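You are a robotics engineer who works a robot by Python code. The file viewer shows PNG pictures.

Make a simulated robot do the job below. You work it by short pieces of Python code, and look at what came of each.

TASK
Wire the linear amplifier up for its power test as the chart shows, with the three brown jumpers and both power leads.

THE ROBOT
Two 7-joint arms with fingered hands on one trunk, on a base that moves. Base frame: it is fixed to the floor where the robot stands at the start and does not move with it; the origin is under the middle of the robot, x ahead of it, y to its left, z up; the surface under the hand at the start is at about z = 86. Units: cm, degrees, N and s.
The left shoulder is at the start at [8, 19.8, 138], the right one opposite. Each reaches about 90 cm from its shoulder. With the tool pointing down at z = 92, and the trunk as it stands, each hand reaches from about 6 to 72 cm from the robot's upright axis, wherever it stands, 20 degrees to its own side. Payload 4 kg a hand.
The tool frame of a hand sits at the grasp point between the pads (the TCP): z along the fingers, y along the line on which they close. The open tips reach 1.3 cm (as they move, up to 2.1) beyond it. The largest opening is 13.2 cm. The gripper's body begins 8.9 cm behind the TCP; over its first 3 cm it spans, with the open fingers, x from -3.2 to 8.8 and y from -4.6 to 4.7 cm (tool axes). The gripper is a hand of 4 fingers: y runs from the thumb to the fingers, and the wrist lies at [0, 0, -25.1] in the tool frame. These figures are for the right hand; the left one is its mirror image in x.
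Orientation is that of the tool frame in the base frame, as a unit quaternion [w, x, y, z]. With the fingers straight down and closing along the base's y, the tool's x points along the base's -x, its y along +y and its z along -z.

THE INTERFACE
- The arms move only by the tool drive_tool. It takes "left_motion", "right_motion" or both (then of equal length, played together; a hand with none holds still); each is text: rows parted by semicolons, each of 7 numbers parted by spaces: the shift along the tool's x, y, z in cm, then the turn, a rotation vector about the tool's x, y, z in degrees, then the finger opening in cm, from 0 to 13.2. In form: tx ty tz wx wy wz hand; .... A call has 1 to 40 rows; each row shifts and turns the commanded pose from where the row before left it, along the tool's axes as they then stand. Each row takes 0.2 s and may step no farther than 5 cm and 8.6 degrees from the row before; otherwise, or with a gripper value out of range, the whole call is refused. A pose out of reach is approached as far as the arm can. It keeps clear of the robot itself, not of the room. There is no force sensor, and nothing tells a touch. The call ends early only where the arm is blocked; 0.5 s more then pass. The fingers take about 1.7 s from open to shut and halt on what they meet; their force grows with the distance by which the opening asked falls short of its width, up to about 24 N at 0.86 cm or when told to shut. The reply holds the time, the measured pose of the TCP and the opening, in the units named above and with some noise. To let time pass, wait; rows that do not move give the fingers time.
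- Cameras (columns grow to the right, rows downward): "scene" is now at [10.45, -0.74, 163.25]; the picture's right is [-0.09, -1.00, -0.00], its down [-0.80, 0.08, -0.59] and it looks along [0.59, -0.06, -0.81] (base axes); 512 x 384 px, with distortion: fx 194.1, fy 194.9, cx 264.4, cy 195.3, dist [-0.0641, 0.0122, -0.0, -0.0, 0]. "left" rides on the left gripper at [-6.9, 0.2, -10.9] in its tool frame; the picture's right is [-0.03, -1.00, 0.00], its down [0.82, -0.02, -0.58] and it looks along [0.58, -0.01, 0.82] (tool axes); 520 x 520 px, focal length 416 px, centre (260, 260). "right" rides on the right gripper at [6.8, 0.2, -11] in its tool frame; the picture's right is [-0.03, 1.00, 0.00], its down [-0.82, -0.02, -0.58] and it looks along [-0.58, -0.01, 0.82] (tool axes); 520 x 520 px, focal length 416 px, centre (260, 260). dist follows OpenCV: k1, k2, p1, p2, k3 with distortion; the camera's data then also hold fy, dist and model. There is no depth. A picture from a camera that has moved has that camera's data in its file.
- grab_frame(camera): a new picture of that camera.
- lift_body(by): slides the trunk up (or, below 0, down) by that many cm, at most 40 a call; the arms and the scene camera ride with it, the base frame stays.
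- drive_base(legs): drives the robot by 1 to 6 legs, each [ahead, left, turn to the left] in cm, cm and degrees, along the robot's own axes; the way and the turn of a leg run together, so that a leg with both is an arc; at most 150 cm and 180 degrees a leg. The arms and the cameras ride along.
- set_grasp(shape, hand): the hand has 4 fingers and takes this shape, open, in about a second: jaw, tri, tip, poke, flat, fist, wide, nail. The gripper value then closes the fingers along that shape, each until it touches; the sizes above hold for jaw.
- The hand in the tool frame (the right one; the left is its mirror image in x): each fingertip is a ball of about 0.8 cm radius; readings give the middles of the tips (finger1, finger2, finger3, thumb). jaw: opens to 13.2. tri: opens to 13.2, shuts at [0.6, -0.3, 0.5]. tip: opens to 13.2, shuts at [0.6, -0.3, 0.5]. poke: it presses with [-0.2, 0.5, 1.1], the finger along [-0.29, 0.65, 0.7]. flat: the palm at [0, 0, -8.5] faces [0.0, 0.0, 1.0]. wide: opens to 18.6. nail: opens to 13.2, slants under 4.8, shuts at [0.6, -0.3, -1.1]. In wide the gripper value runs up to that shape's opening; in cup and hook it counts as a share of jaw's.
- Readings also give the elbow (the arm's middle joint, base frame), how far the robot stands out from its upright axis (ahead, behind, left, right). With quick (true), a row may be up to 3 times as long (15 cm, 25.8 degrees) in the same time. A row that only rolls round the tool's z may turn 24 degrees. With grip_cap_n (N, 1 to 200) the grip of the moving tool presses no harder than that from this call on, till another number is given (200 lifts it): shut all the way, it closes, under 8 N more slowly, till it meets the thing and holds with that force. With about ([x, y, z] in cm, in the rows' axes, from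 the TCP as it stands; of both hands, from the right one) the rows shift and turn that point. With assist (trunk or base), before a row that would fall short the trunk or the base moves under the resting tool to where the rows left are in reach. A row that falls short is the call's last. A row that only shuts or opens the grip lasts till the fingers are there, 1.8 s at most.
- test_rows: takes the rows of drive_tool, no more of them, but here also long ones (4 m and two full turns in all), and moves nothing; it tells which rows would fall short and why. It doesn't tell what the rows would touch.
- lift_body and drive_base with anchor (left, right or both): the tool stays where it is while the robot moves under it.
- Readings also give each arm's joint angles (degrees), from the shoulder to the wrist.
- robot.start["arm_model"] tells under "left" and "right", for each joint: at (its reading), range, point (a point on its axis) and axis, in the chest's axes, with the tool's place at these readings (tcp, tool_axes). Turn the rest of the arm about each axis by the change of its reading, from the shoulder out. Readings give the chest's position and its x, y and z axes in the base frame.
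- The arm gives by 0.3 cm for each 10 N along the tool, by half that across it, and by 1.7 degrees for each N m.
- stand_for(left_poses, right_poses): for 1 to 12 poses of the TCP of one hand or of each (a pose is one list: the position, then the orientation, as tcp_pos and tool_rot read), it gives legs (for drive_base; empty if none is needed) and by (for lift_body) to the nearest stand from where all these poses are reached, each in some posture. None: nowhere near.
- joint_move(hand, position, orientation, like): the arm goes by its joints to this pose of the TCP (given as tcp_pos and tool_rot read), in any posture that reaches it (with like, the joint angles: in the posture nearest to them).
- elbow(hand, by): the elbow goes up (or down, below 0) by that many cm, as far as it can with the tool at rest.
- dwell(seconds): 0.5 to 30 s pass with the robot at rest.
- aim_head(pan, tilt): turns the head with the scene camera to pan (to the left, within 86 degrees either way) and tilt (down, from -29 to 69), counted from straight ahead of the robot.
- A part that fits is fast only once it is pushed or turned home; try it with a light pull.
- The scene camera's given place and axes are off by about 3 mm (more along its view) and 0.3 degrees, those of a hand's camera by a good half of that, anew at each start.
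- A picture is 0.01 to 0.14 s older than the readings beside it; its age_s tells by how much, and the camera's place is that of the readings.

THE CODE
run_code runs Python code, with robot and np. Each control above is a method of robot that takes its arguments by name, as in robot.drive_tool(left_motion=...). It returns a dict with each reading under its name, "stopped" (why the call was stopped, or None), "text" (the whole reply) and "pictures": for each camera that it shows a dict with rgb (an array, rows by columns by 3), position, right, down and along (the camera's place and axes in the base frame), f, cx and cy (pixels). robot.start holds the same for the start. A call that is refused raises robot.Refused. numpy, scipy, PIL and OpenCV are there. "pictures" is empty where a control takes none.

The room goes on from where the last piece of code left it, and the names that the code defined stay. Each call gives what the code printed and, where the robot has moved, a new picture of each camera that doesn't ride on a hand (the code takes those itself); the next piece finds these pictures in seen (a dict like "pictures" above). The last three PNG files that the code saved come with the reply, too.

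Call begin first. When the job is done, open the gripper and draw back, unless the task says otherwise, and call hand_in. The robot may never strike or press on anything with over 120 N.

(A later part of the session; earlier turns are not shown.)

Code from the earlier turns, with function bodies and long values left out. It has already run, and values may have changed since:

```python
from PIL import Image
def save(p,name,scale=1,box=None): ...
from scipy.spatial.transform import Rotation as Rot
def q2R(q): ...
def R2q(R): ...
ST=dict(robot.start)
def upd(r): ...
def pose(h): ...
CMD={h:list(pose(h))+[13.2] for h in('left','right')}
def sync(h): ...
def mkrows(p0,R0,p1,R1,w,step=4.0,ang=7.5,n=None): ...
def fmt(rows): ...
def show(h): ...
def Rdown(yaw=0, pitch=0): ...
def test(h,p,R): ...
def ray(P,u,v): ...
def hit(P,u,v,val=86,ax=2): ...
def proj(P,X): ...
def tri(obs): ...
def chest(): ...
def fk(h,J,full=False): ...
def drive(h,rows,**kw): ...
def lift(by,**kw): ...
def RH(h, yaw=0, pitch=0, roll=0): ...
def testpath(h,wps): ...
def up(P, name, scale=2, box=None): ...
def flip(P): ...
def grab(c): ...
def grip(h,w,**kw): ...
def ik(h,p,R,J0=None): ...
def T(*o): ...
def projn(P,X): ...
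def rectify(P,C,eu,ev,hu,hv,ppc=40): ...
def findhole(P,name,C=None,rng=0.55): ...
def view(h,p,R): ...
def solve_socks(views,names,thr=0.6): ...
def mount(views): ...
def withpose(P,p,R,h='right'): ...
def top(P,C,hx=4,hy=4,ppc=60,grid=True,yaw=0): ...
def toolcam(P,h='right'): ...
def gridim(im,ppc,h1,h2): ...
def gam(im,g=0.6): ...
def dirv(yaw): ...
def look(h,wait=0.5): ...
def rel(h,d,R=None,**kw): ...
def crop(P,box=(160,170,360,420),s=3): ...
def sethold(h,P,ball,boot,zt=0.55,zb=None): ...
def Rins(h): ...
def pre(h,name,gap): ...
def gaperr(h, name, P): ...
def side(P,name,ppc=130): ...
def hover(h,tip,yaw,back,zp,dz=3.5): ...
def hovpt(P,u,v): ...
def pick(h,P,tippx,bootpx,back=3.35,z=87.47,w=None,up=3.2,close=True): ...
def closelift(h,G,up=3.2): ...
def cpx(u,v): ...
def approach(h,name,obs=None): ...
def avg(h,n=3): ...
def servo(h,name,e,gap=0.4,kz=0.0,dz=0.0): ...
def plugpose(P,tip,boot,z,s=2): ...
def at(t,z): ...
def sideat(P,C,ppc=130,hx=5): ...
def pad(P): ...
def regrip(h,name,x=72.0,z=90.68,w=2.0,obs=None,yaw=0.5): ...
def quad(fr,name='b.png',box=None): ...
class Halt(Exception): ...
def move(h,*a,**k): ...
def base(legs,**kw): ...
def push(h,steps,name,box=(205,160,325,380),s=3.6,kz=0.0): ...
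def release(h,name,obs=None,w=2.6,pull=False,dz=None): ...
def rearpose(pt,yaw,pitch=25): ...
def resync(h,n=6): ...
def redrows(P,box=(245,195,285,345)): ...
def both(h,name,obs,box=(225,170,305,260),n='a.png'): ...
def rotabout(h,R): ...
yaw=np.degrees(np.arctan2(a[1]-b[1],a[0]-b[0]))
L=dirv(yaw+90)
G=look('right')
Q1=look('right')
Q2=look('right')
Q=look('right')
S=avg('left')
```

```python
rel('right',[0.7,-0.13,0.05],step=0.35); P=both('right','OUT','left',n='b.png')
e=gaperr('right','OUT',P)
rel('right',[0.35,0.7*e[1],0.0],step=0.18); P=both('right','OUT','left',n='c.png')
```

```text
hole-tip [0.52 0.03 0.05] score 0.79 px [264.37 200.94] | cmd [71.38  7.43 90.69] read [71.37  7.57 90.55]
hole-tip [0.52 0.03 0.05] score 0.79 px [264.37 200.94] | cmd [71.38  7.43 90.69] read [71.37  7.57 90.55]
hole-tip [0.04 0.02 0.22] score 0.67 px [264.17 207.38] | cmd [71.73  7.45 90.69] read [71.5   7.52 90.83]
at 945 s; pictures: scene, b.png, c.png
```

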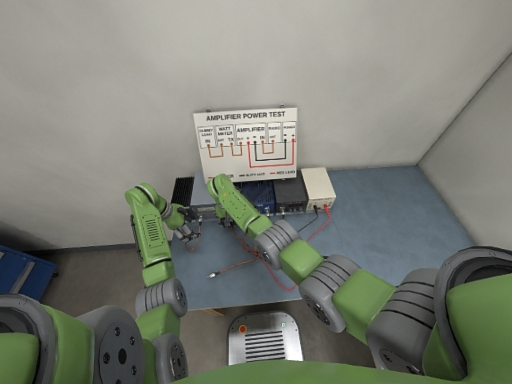

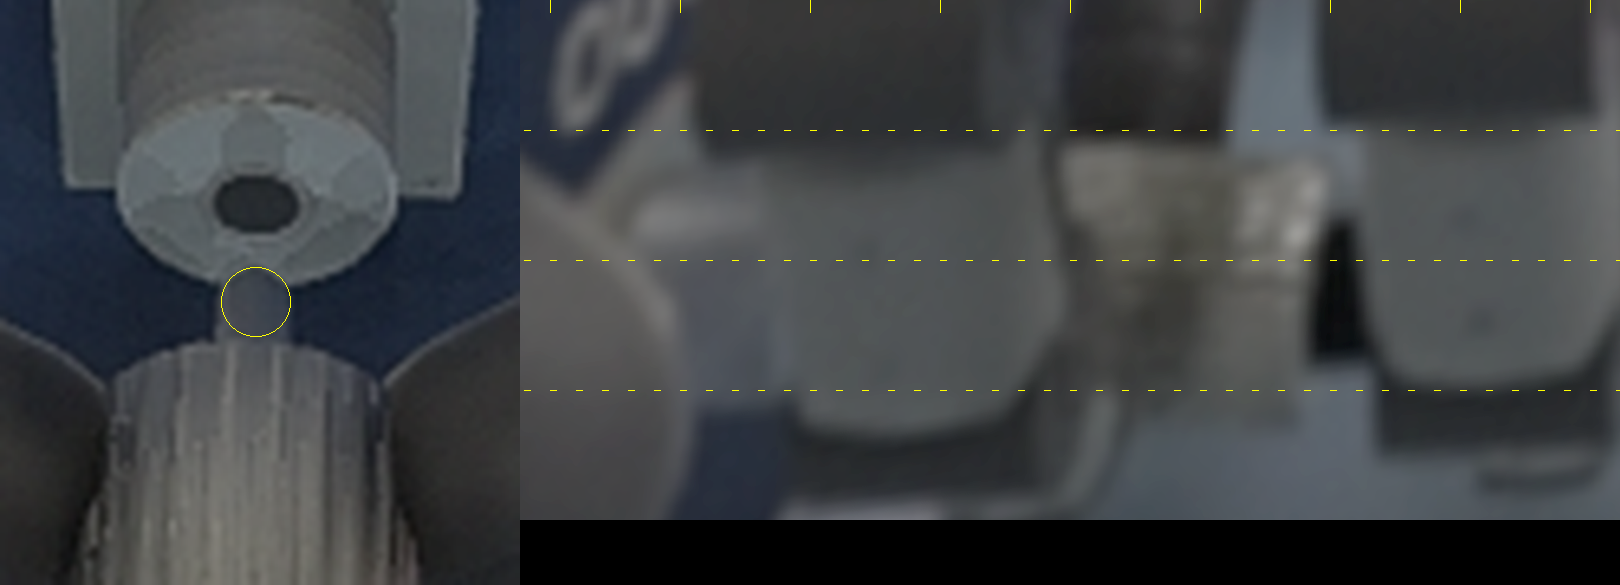

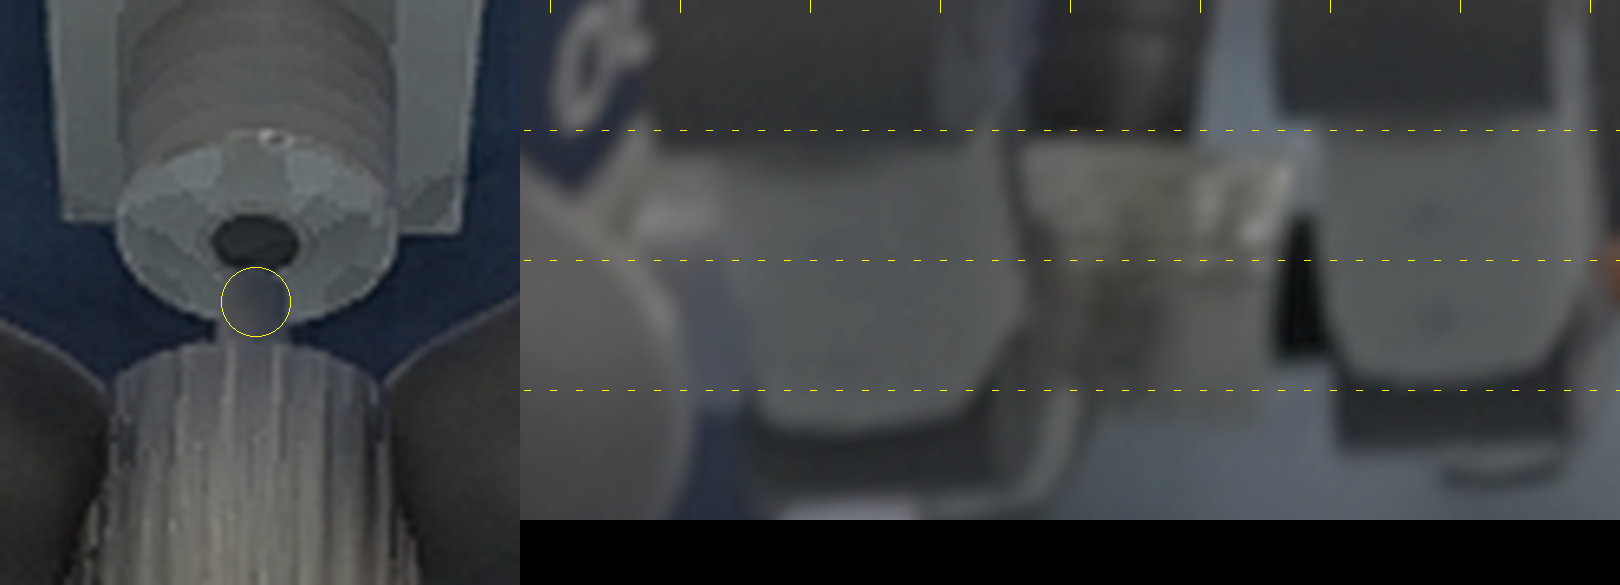

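```python
PP=push('right',[0.3,0.3,0.35],'OUT',kz=0.08)
Image.fromarray(side(avg('left'),'OUT')).save('b.png')
```

```text
[72.03  7.45 90.71] [71.9   7.61 90.8 ] lag 0.13
[72.33  7.45 90.74] [72.    7.58 90.74] lag 0.33
[72.68  7.45 90.77] [72.41  7.53 90.71] lag 0.27
at 951 s; pictures: scene, a.png, b.png
```

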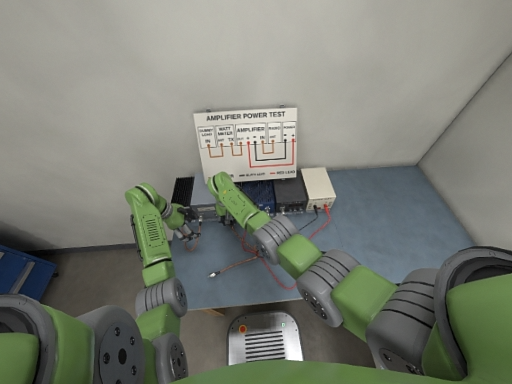

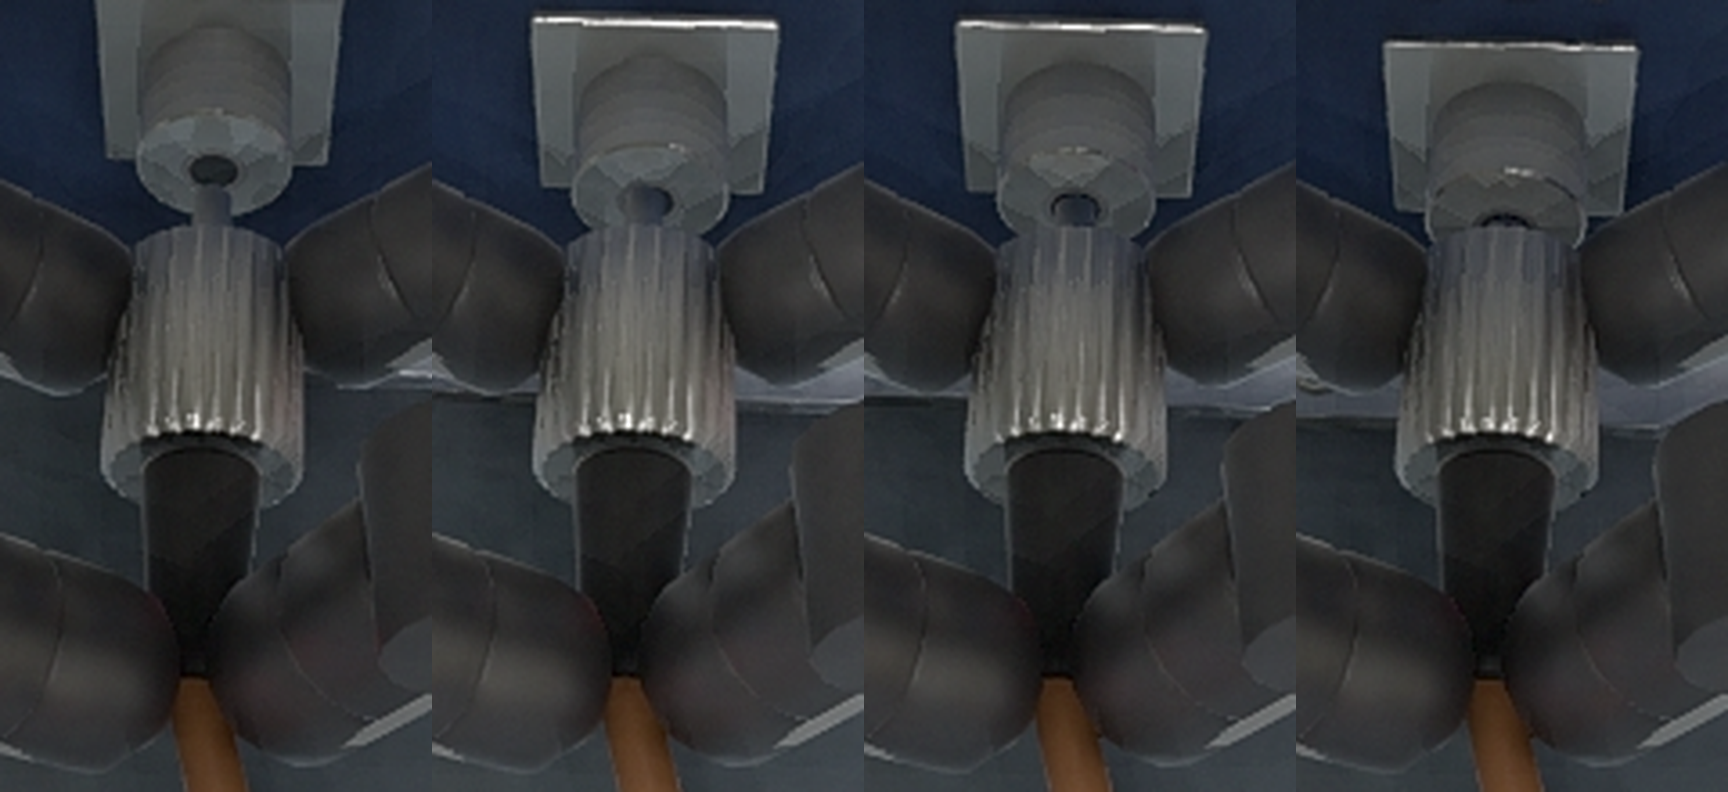

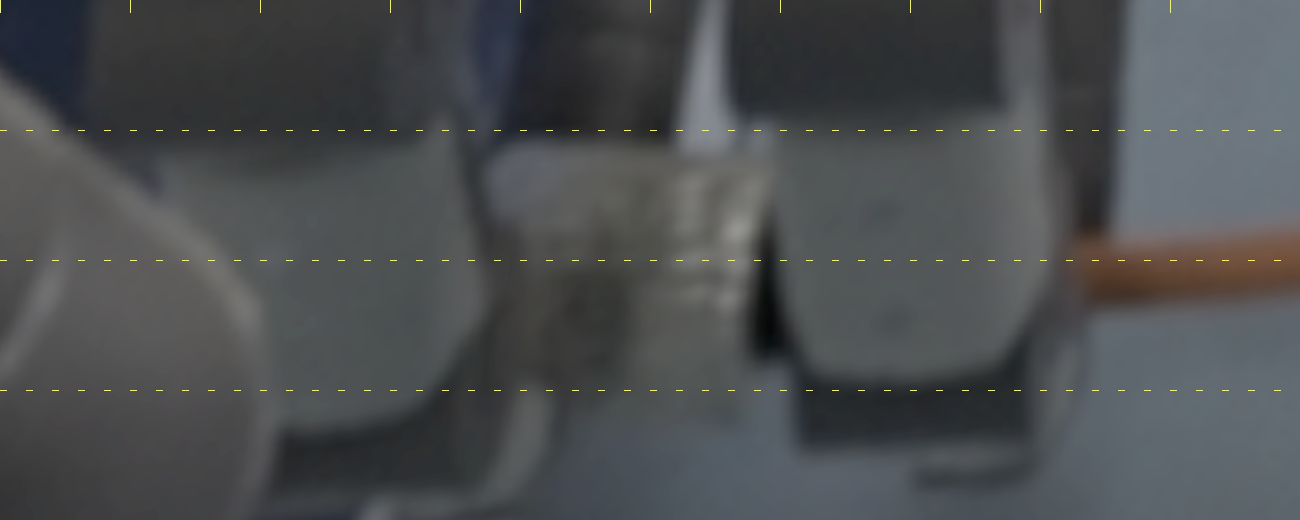

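```python
PP=push('right',[0.45,0.45,0.35,0.25],'OUT',kz=0.06)
Image.fromarray(side(avg('left'),'OUT')).save('b.png')
```

```text
[73.13  7.45 90.79] [72.37  7.55 90.63] lag 0.76
[73.58  7.45 90.82] [73.02  7.37 90.72] lag 0.56
[73.93  7.45 90.84] [73.05  7.4  90.74] lag 0.88
[74.18  7.45 90.86] [73.07  7.41 90.73] lag 1.11
at 958 s; pictures: scene, a.png, b.png
```

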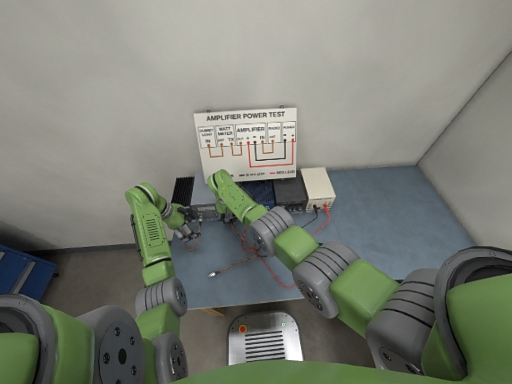

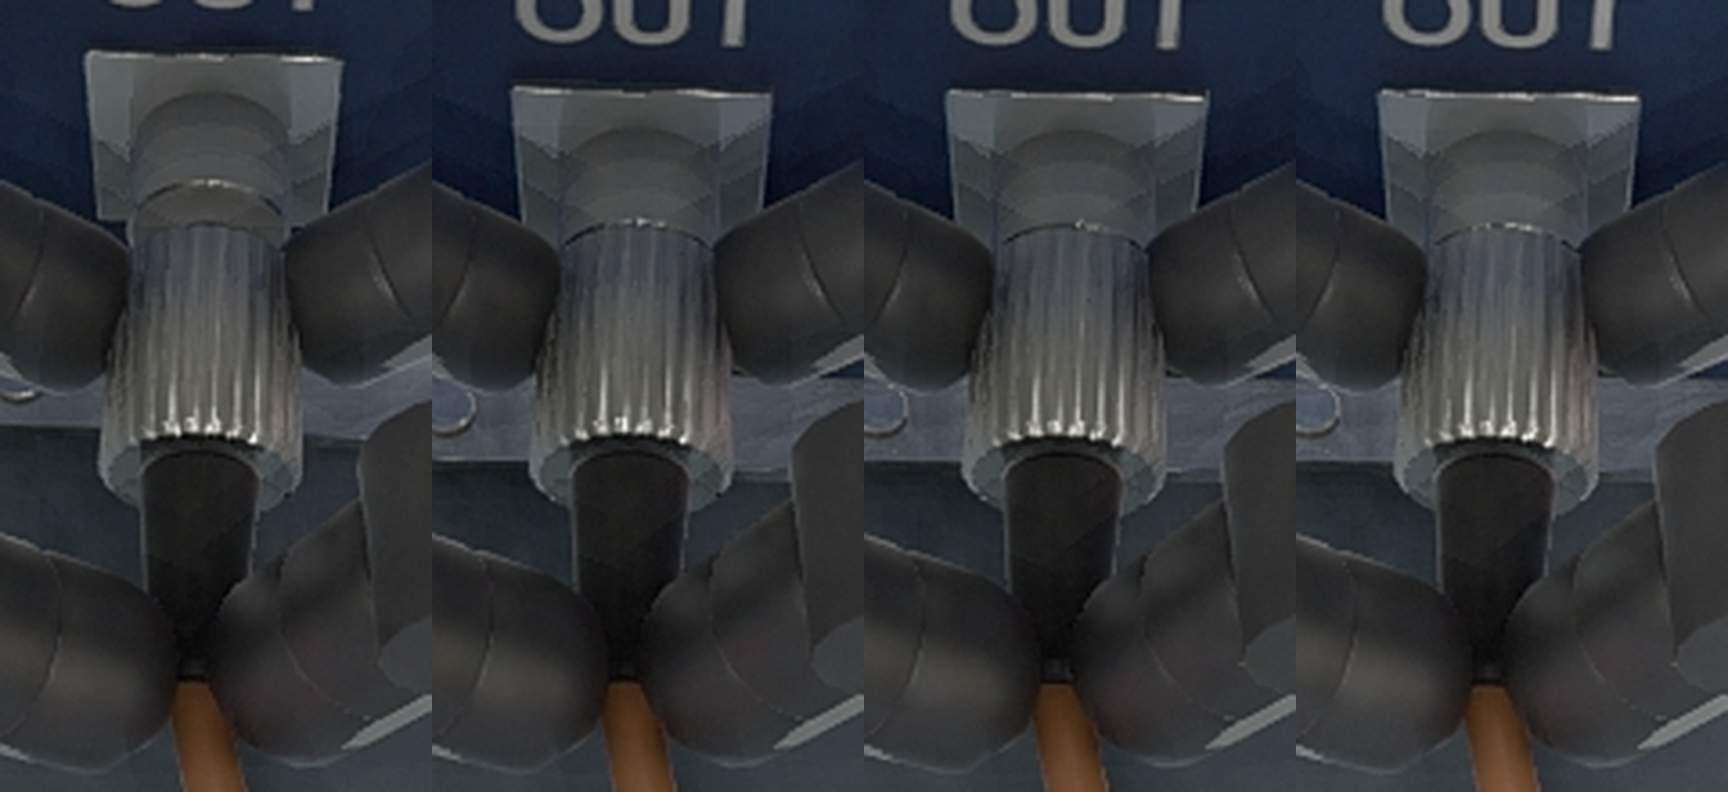

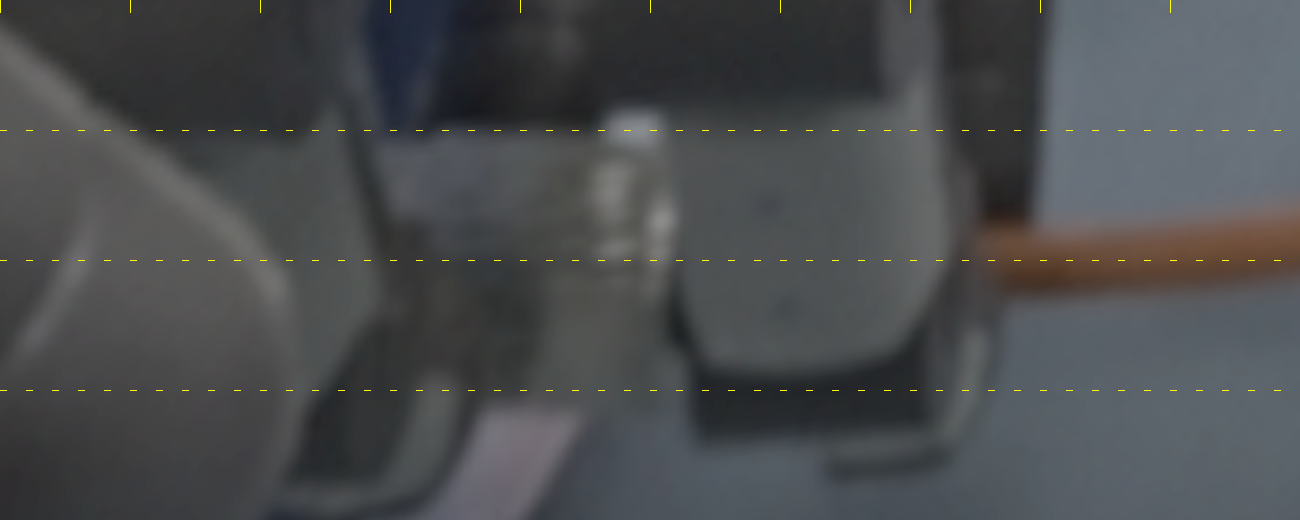

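```python
r=release('right','OUT','left',pull=True,dz=-0.12)
move('left',[65,29,102],RH('left',-55,12),step=2.5)
move('left',[64,38,101],RH('left',0),step=3)
move('right',[64,4,101],RH('right',20),step=2)
move('right',[56,-3,104],RH('right',65,-3),w=10,step=3)
P=look('right'); save(P,'c.png',2)
```

```text
at 972 s; pictures: scene, b.png, a.png, c.png
```

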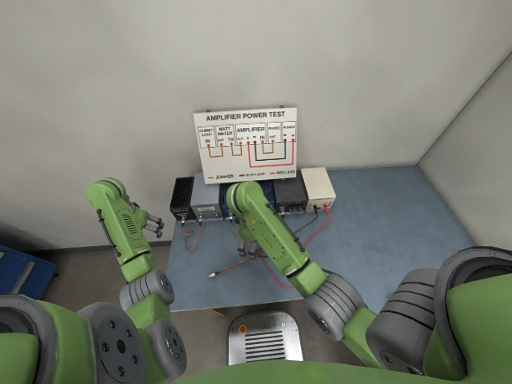

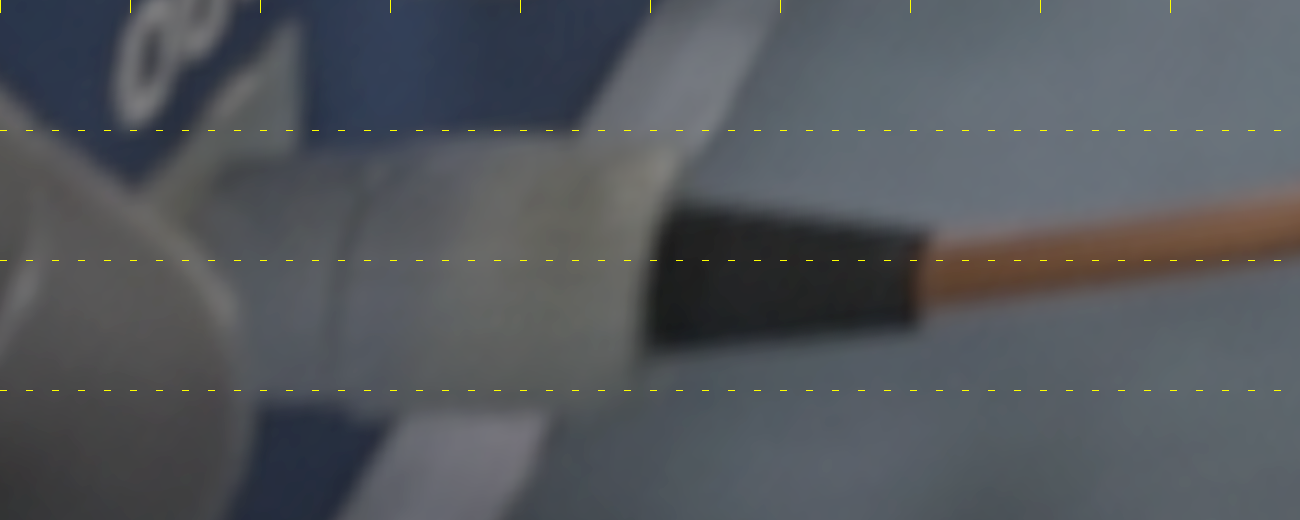

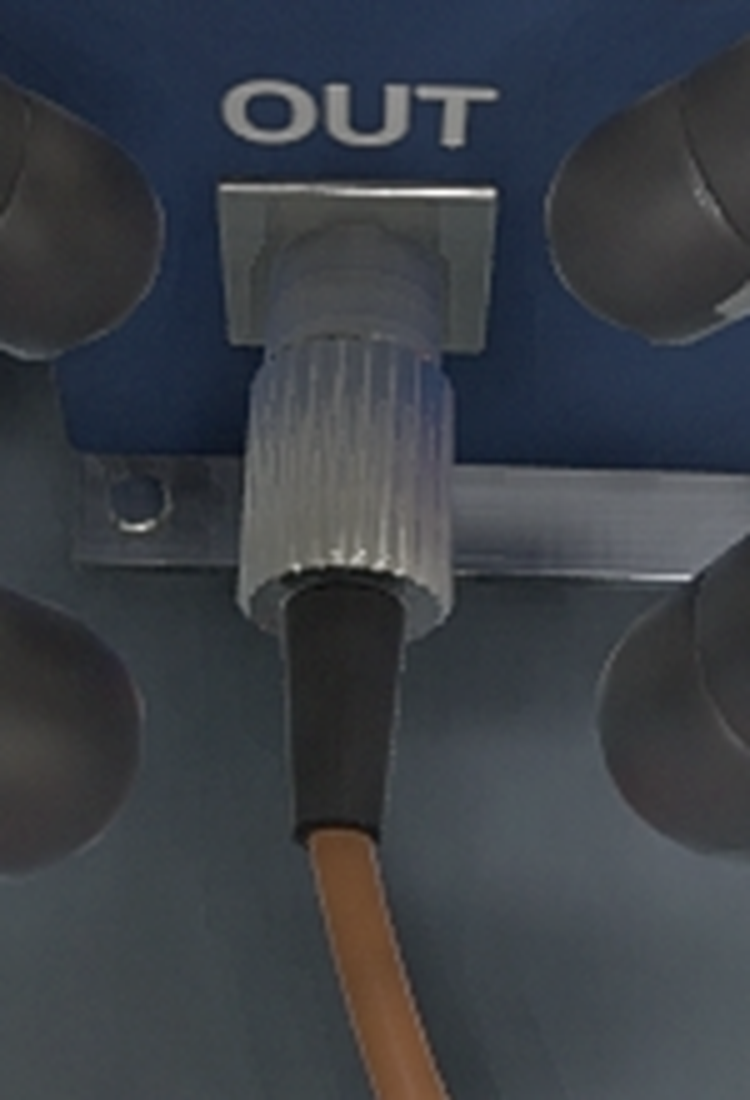

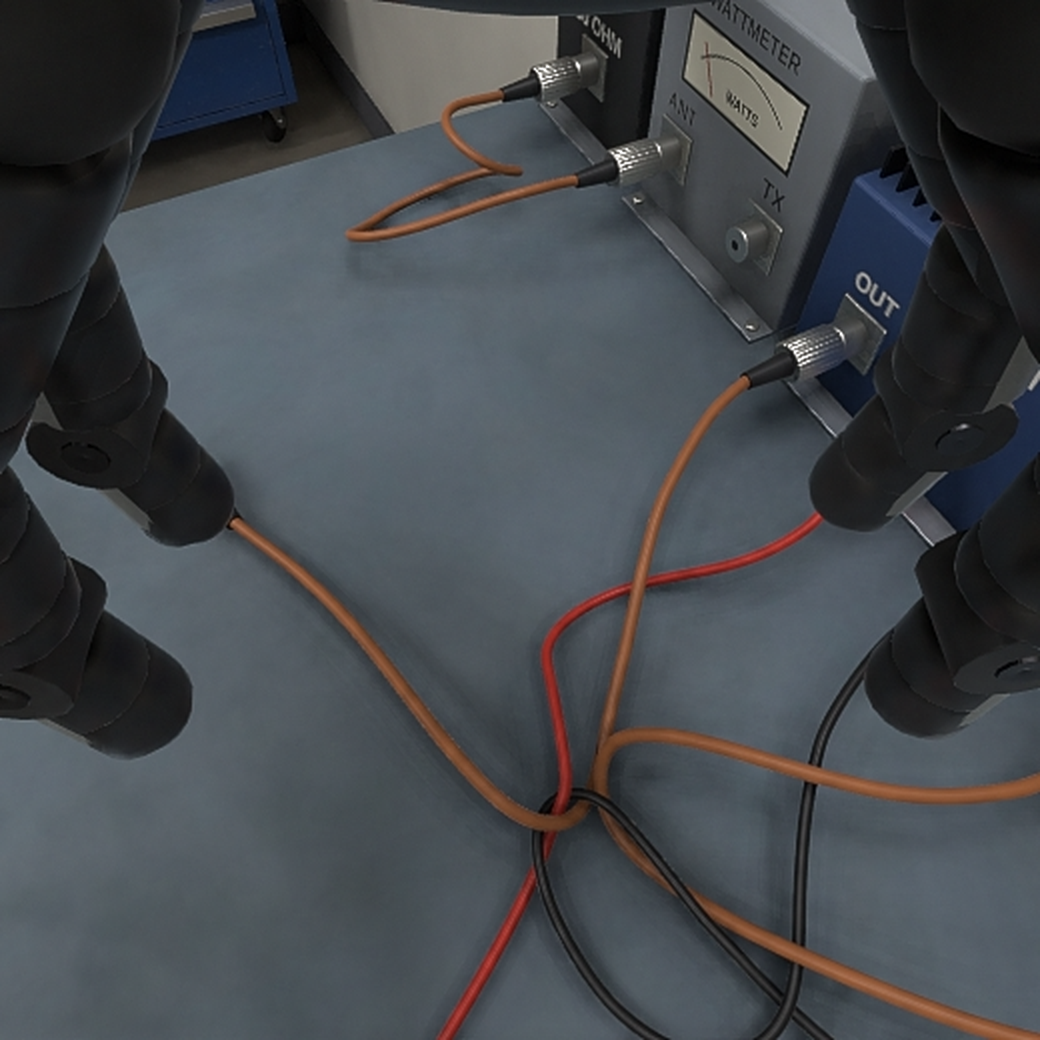

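```python
print(hit(P,565/2,812/2,86.7),hit(P,235/2,522/2,86.95))
move('right',[52,11,97],RH('right',100),w=5,step=3)
P=look('right'); save(P,'a.png',2)
```

```text
[57.15 -3.29 86.7 ] [50.6  12.57 86.95]
at 974 s; pictures: scene, a.png
```

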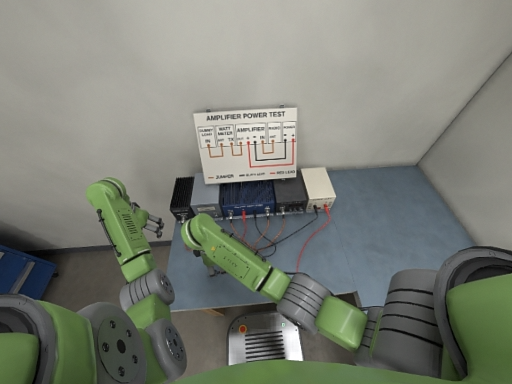

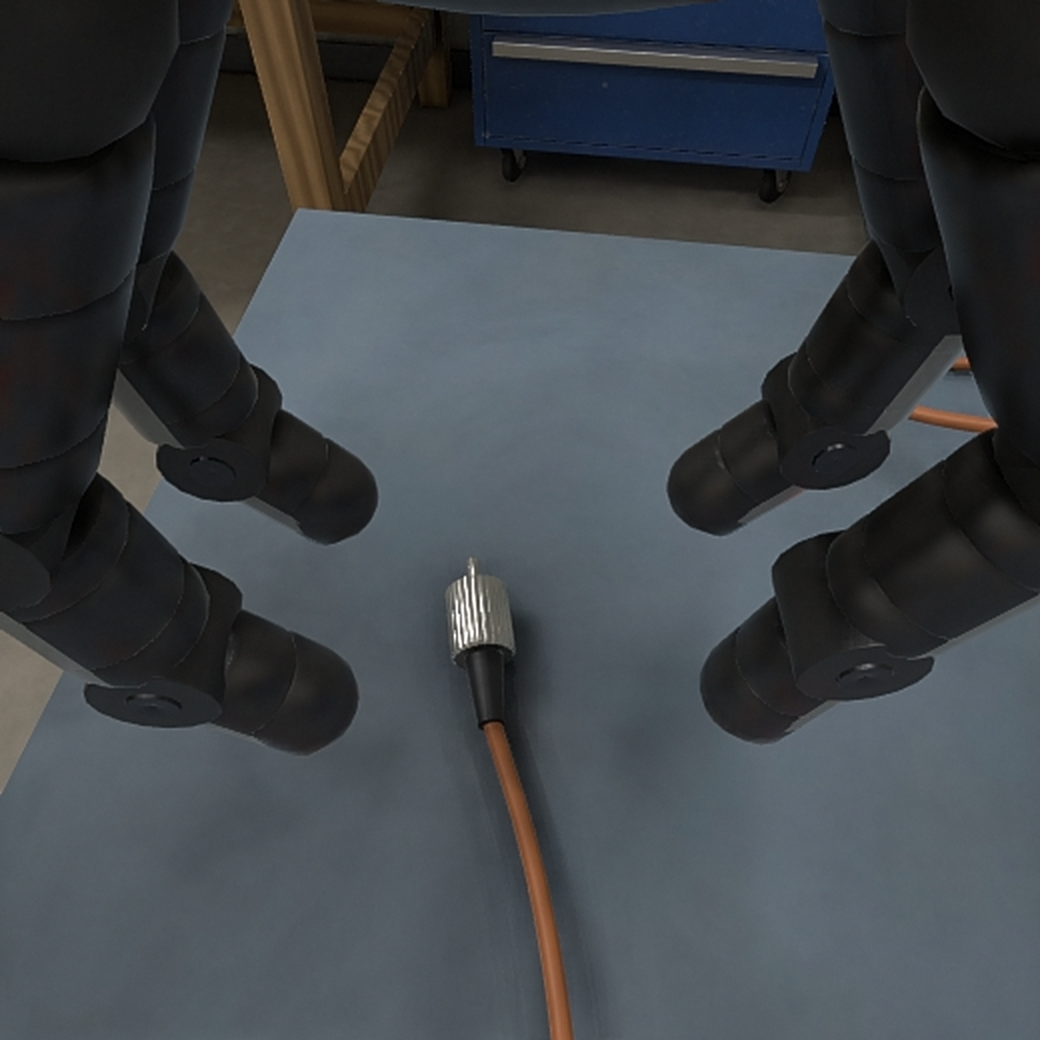

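```python
AN=plugpose(P,(472,557),(491,724),86.95); g=AN[0]-3.25*dirv(AN[1])
ok=testpath('right',[([g[0],g[1],91],RH('right',AN[1])),([g[0],g[1],87.4],RH('right',AN[1])),([g[0],g[1],91],RH('right',AN[1])),([58,16,91],RH('right',70)),([64,15.5,91],RH('right',35)),([68,14.4,91],RH('right',0)),([73.5,14.4,90.7],RH('right',3))])
CMD['right'][0]=P['tcp'][0].copy(); grip('right',2.8)
if ok: P=hover('right',AN[0],AN[1],3.25,86.95,3.0)
```

```text
tip [49.21 17.65 86.95] yaw 105.8 len 5.28
right hand would fall short: row 10 (row 10: the arm is stretched; short by 2.5 cm and 1.0 degrees; the last pose is in reach with the trunk moved by -5.0 cm; with assist the robot looks for a place from which the rows are in reach)
at 976 s; pictures: scene
```

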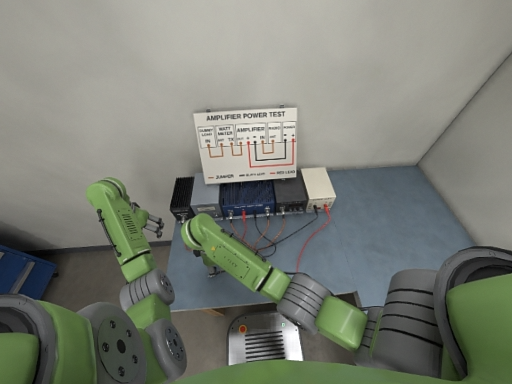

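```python
print(ST['chest position'],ST['robot x, y, heading'],[k for k in ST.keys()])
print({k:ST[k] for k in ST if 'stand' in k or 'elbow' in k or 'lift' in k or 'trunk' in k})
ok=testpath('left',[([60,28,100],RH('left',40)),([g[0],g[1],96],RH('left',AN[1])),([g[0],g[1],87.4],RH('left',AN[1])),([g[0],g[1],91],RH('left',AN[1])),([58,16,91],RH('left',70)),([64,15.5,91],RH('left',35)),([68,14.4,91],RH('left',0)),([74.2,14.4,90.7],RH('left',0))])
def qq(R): 
    x,y,z,w=Rot.from_matrix(R).as_quat(); return [w,x,y,z]
print(robot.stand_for(right_poses=[[75,14.4,90.7]+qq(RH('right',3)),[g[0],g[1],87.4]+qq(RH('right',AN[1]))])['text'][:300])
```

```text
[17.3, -2.77, 143.24] [16.71, -3.01, -0.3] ['stopped', 'text', 'time_s', 'left_tcp_pos', 'left_tool_rot', 'left_width', 'left_shape', 'left_fingertips', 'left_joint angles', 'left_elbow', 'right_tcp_pos', 'right_tool_rot', 'right_width', 'right_shape', 'right_fingertips', 'right_joint angles', 'right_elbow', 'trunk travel left (down, up)', 'robot x, y, heading', 'stands out', 'chest position', 'chest axes', 'head pan, tilt', 'pictures', 'arm_model', "left joints allow a turn about the tool's z of", "right joints allow a turn about the tool's z of", 'right hand out of reach, approached as far as the arm can', 'stopped in row 1 (left hand)', 'stopped in row 2 (left hand)', 'left hand out of reach, approached as far as the arm can']
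{'left_elbow': [37.77, 23.75, 117.11], 'right_elbow': [32.62, -12.98, 120.36], 'trunk travel left (down, up)': [-84.2, -0.3], 'stands out': [51.9, 27.5, 48.2, 30.9]}
left hand would fall short: row 6, 7, 8, 9, 10, 11, 12, 13, 14, 15, 16 (row 6: the arm would meet the other arm; short by 2.9 cm and 11.0 degrees; the last pose is in reach with the trunk moved by -20.0 cm; with assist the robot looks for a place from which the rows are in reach)
legs: [[7.5, 0.0, 0.0], [0.0, 0.0, 15.0]]
by: -20.0
at 976 s; pictures: scene
```

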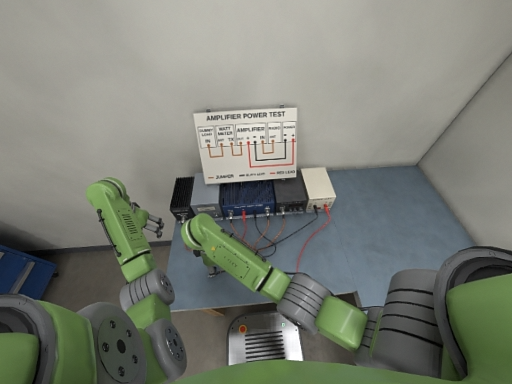

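```python
P=hover('right',AN[0],AN[1],3.3,86.95,3.0)
```

```text
read-cmd [ 0.08 -0.29 -0.01] 2.83
at 977 s; pictures: scene, a.png
```

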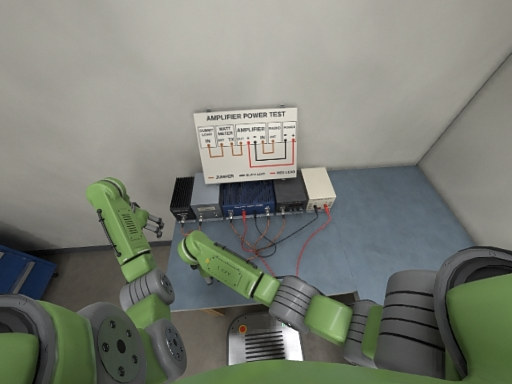

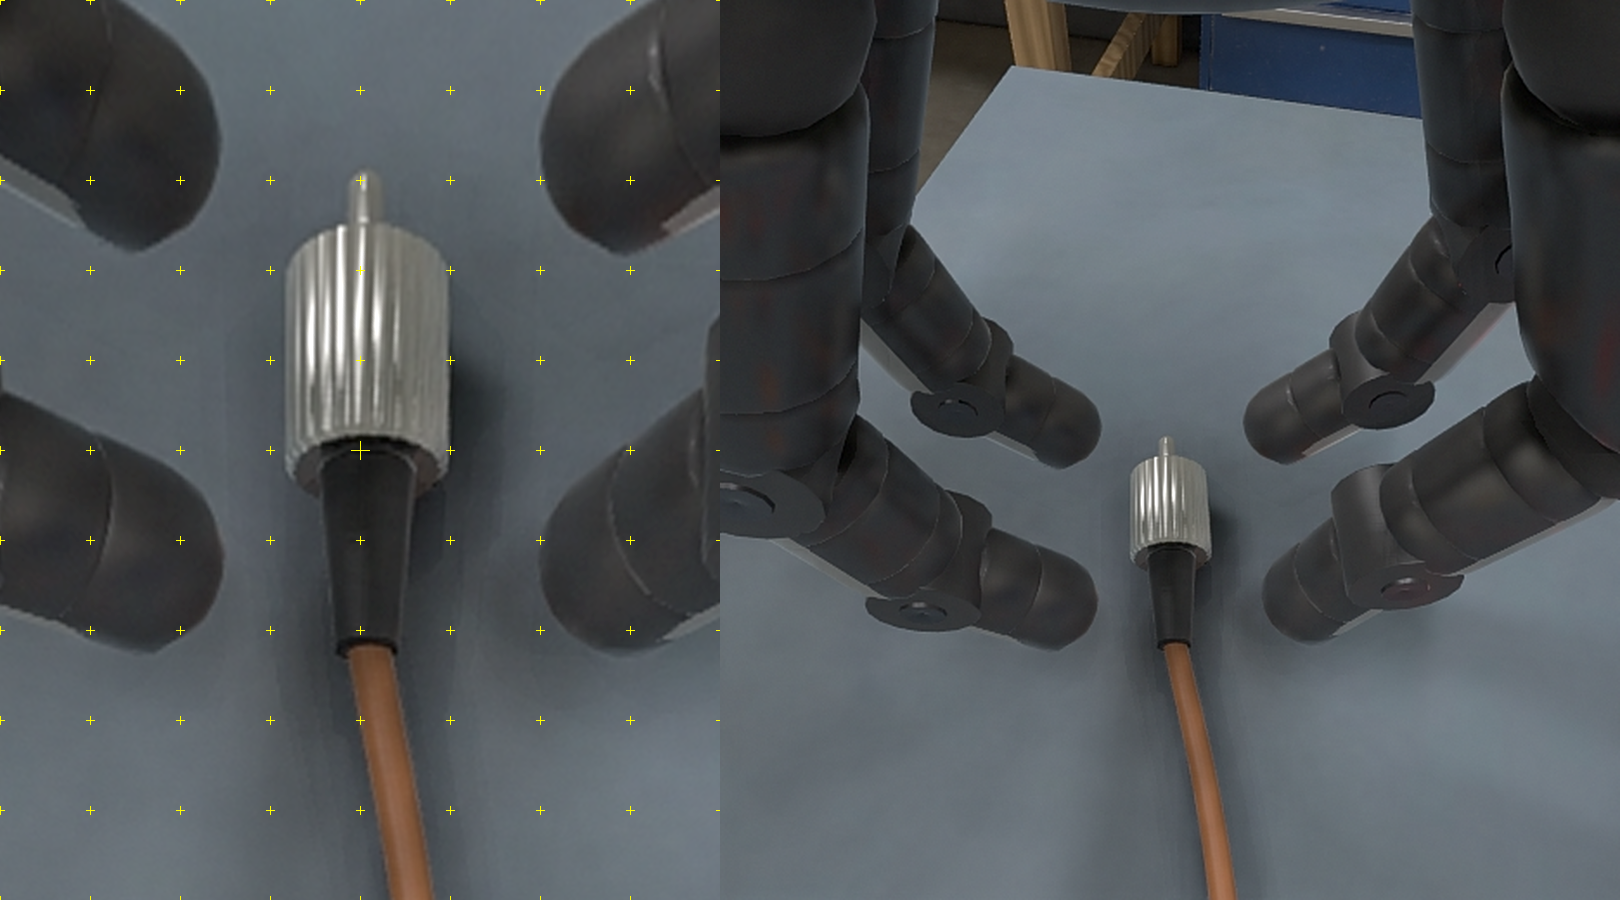

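```python
G=pick('right',P,(365,170),(368,652),back=3.35,z=87.47,close=False); pad(G); print(CMD['right'][0])
```

```text
tip [49.24 17.77 86.95] yaw 106.2 len 5.36
down [50.29 14.55 87.46]
[50.09 14.84 87.47]
at 979 s; pictures: scene, b.png
```

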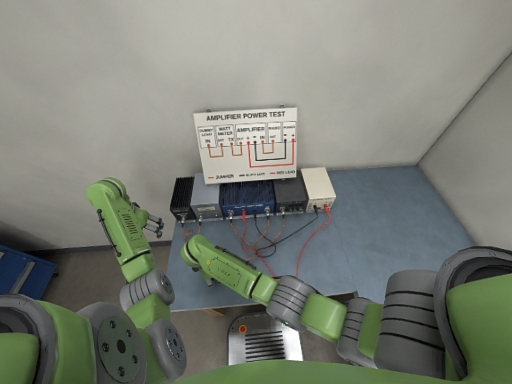

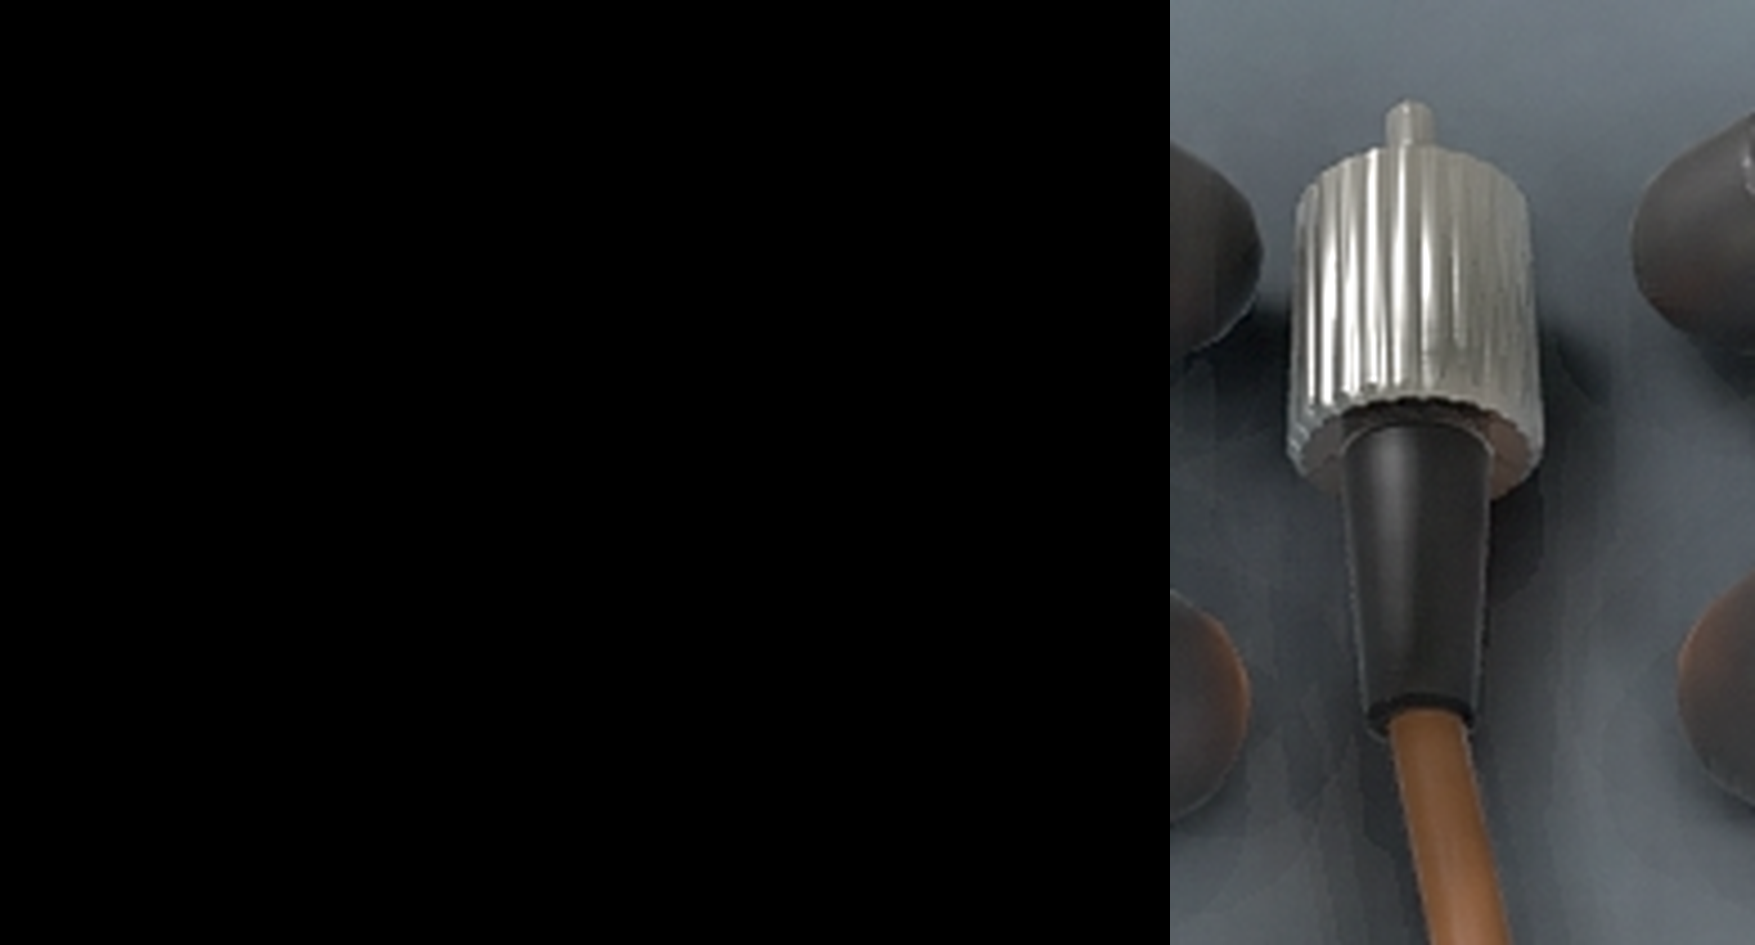

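```python
rel('right',0.27*dirv(196)+0.08*dirv(106),step=0.2); G=look('right'); print(G['tcp'][0])
G2=closelift('right',G,3.2)
move('right',[57,15.8,91.3],RH('right',75),step=1.2,ang=6); Q1=look('right')
move('right',[63,15,91.3],RH('right',42),step=1.2,ang=6); Q2=look('right')
Image.fromarray(np.hstack([q['rgb'] for q in (Q1,Q2)])).save('c.png'); show('right')
```

```text
[49.92 14.62 87.48]
0.65 [[1.81, 1.01, 0.37], [-1.79, 1.42, 0.5], [-1.84, -1.34, 0.35], [1.98, -0.74, 0.47]]
right p [63.1  14.78 91.2 ] x [-0.75 -0.67 -0.  ] y [-0.67  0.75 -0.  ] z [ 0. -0. -1.] w 0.65 J [-44.6, 24.5, 30.0, 33.7, 146.1, 106.6, 58.9] t 989.4
at 989 s; pictures: scene, a.png, c.png
```

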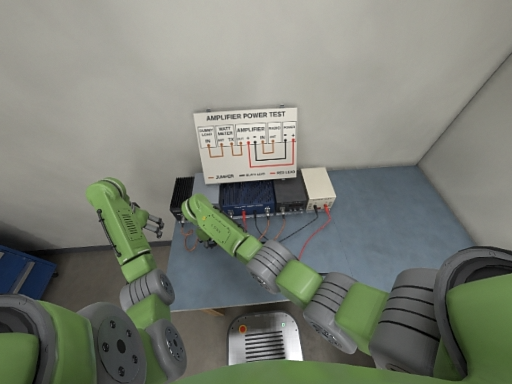

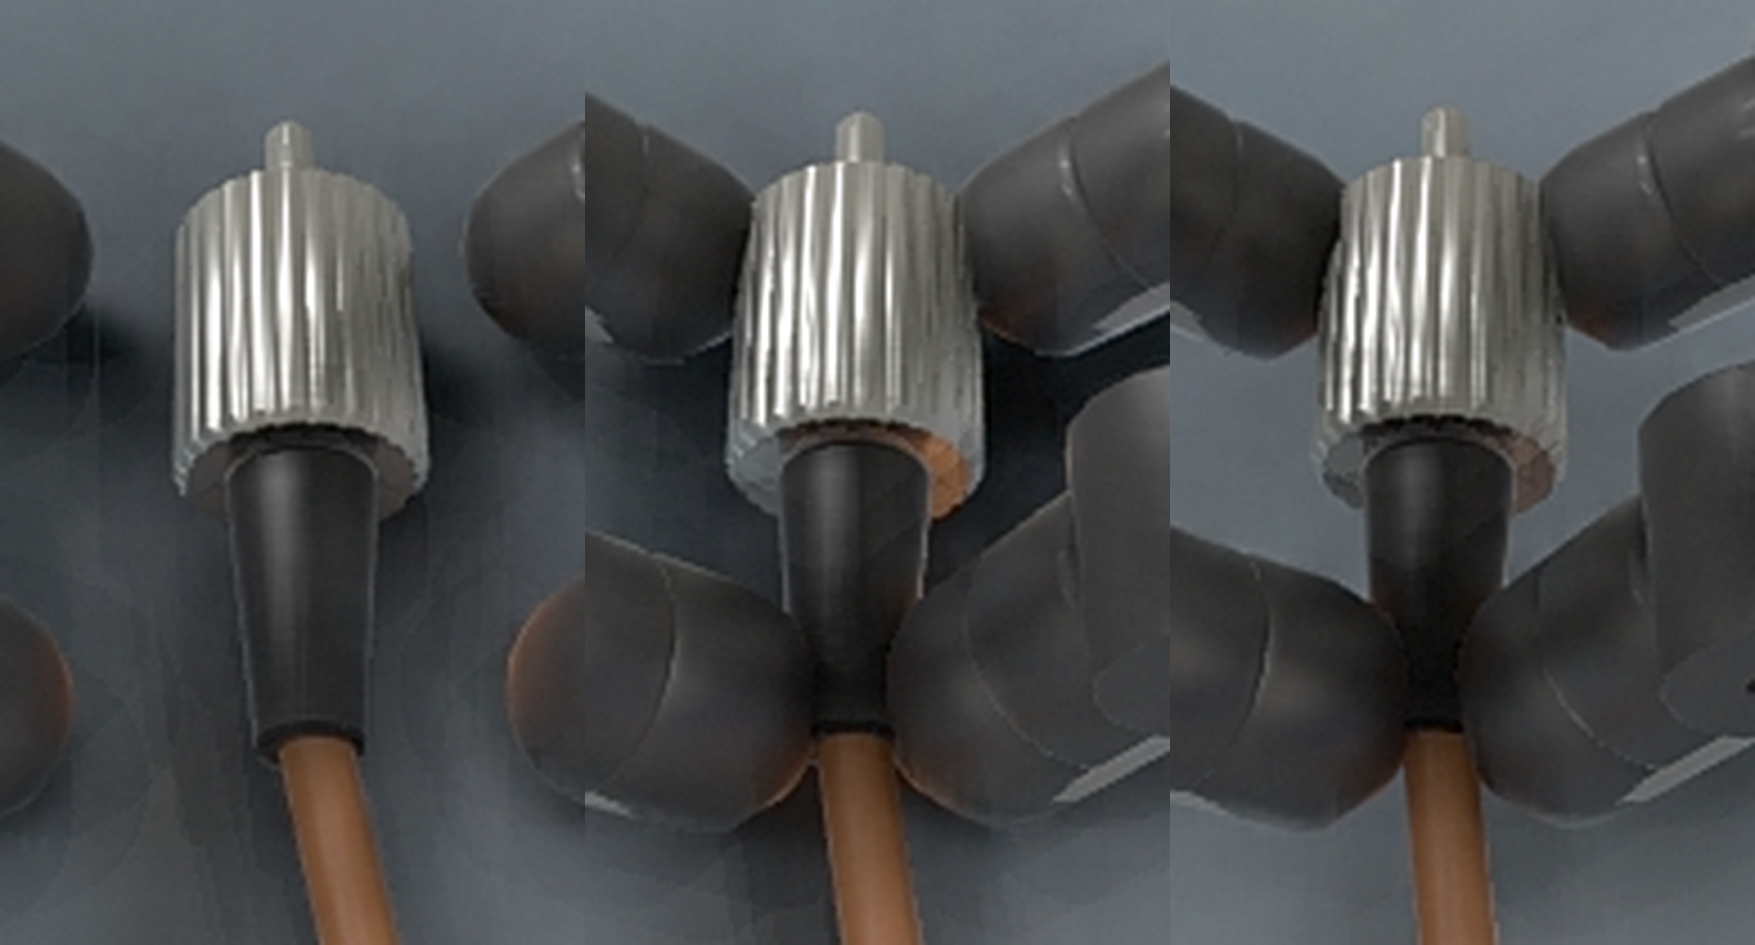

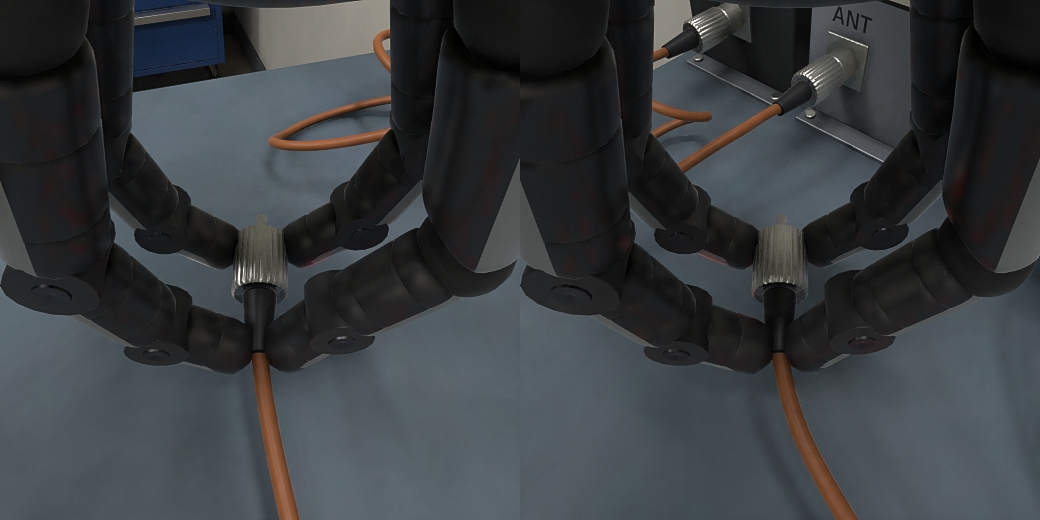

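```python
r=lift(-8,anchor='both'); print(r['stopped'],ST['chest position']); upd(robot.dwell(seconds=0.6)); sync('left'); sync('right'); show('right'); show('left')
CMD['right'][2]=0
testpath('right',[([67.8,14.4,91],RH('right',3)),([74.5,14.4,90.7],RH('right',3))])
testpath('left',[([65,33,100],RH('left',-50,12)),([66.5,29,98],RH('left',-80,20))])
```

```text
None [17.22, -2.75, 141.51]
right p [63.23 14.79 91.2 ] x [-0.75 -0.67 -0.  ] y [-0.67  0.75 -0.  ] z [ 0. -0. -1.] w 0.65 J [-44.6, 24.2, 29.4, 38.3, 143.5, 111.8, 56.3] t 992.5
left p [ 64.11  38.05 100.97] x [1. 0. 0.] y [ 0. -1.  0.] z [ 0.  0. -1.] w 6.47 J [28.7, 0.4, 48.1, 67.1, 114.1, 154.9, -4.6] t 992.5
right hand would fall short: row 3 (row 3: the arm is stretched; short by 2.8 cm and 0.0 degrees; the last pose is in reach with the trunk moved by -10.0 cm; with assist the robot looks for a place from which the rows are in reach)
every row is in reach
at 993 s; pictures: scene
```

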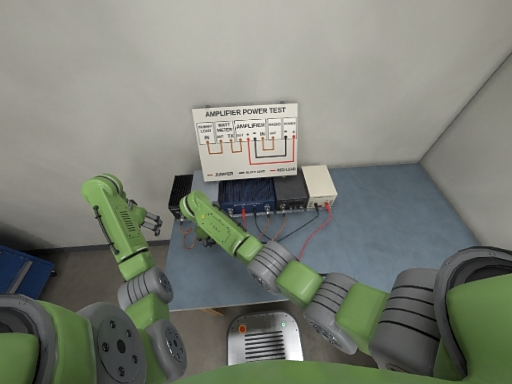

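```python
print(r['text'][:1500]); print(ST['trunk travel left (down, up)'])
```

```text
time_s: 991.9
left_tcp_pos: [64.11, 38.05, 100.97]
left_tool_rot: [0.0, 1.0, 0.0, 0.001]
left_width: 6.47
left_shape: jaw
left_fingertips: [[-1.76, 4.02, 0.48], [1.8, 4.06, 0.45], [1.82, -4.04, 0.59], [-1.81, -4.15, 0.53]]
left_joint angles: [28.7, 0.4, 48.1, 67.1, 114.1, 154.9, -4.6]
left_elbow: [38.29, 24.02, 116.22]
right_tcp_pos: [63.22, 14.8, 91.21]
right_tool_rot: [0.001, -0.356, 0.934, -0.001]
right_width: 0.65
right_shape: jaw
right_fingertips: [[1.8, 1.04, 0.4], [-1.79, 1.42, 0.5], [-1.84, -1.34, 0.35], [1.98, -0.74, 0.47]]
right_joint angles: [-44.6, 24.1, 29.4, 38.3, 143.5, 111.9, 56.3]
right_elbow: [41.17, -6.86, 118.87]
right hand out of reach, approached as far as the arm can: row 1
trunk travel left (down, up): [-82.4, 1.6]
robot x, y, heading: [16.71, -3.01, -0.3]
stands out: [52.1, 27.5, 48.3, 29.1]
chest position: [17.22, -2.75, 141.51]
chest axes: [[1.0, -0.0006, -0.0023], [0.0006, 1.0, -0.0016], [0.0023, 0.0016, 1.0]]
head pan, tilt: [-5.4, 53.7]
[-82.4, 1.6]
at 993 s; pictures: none, as the robot has not moved
```

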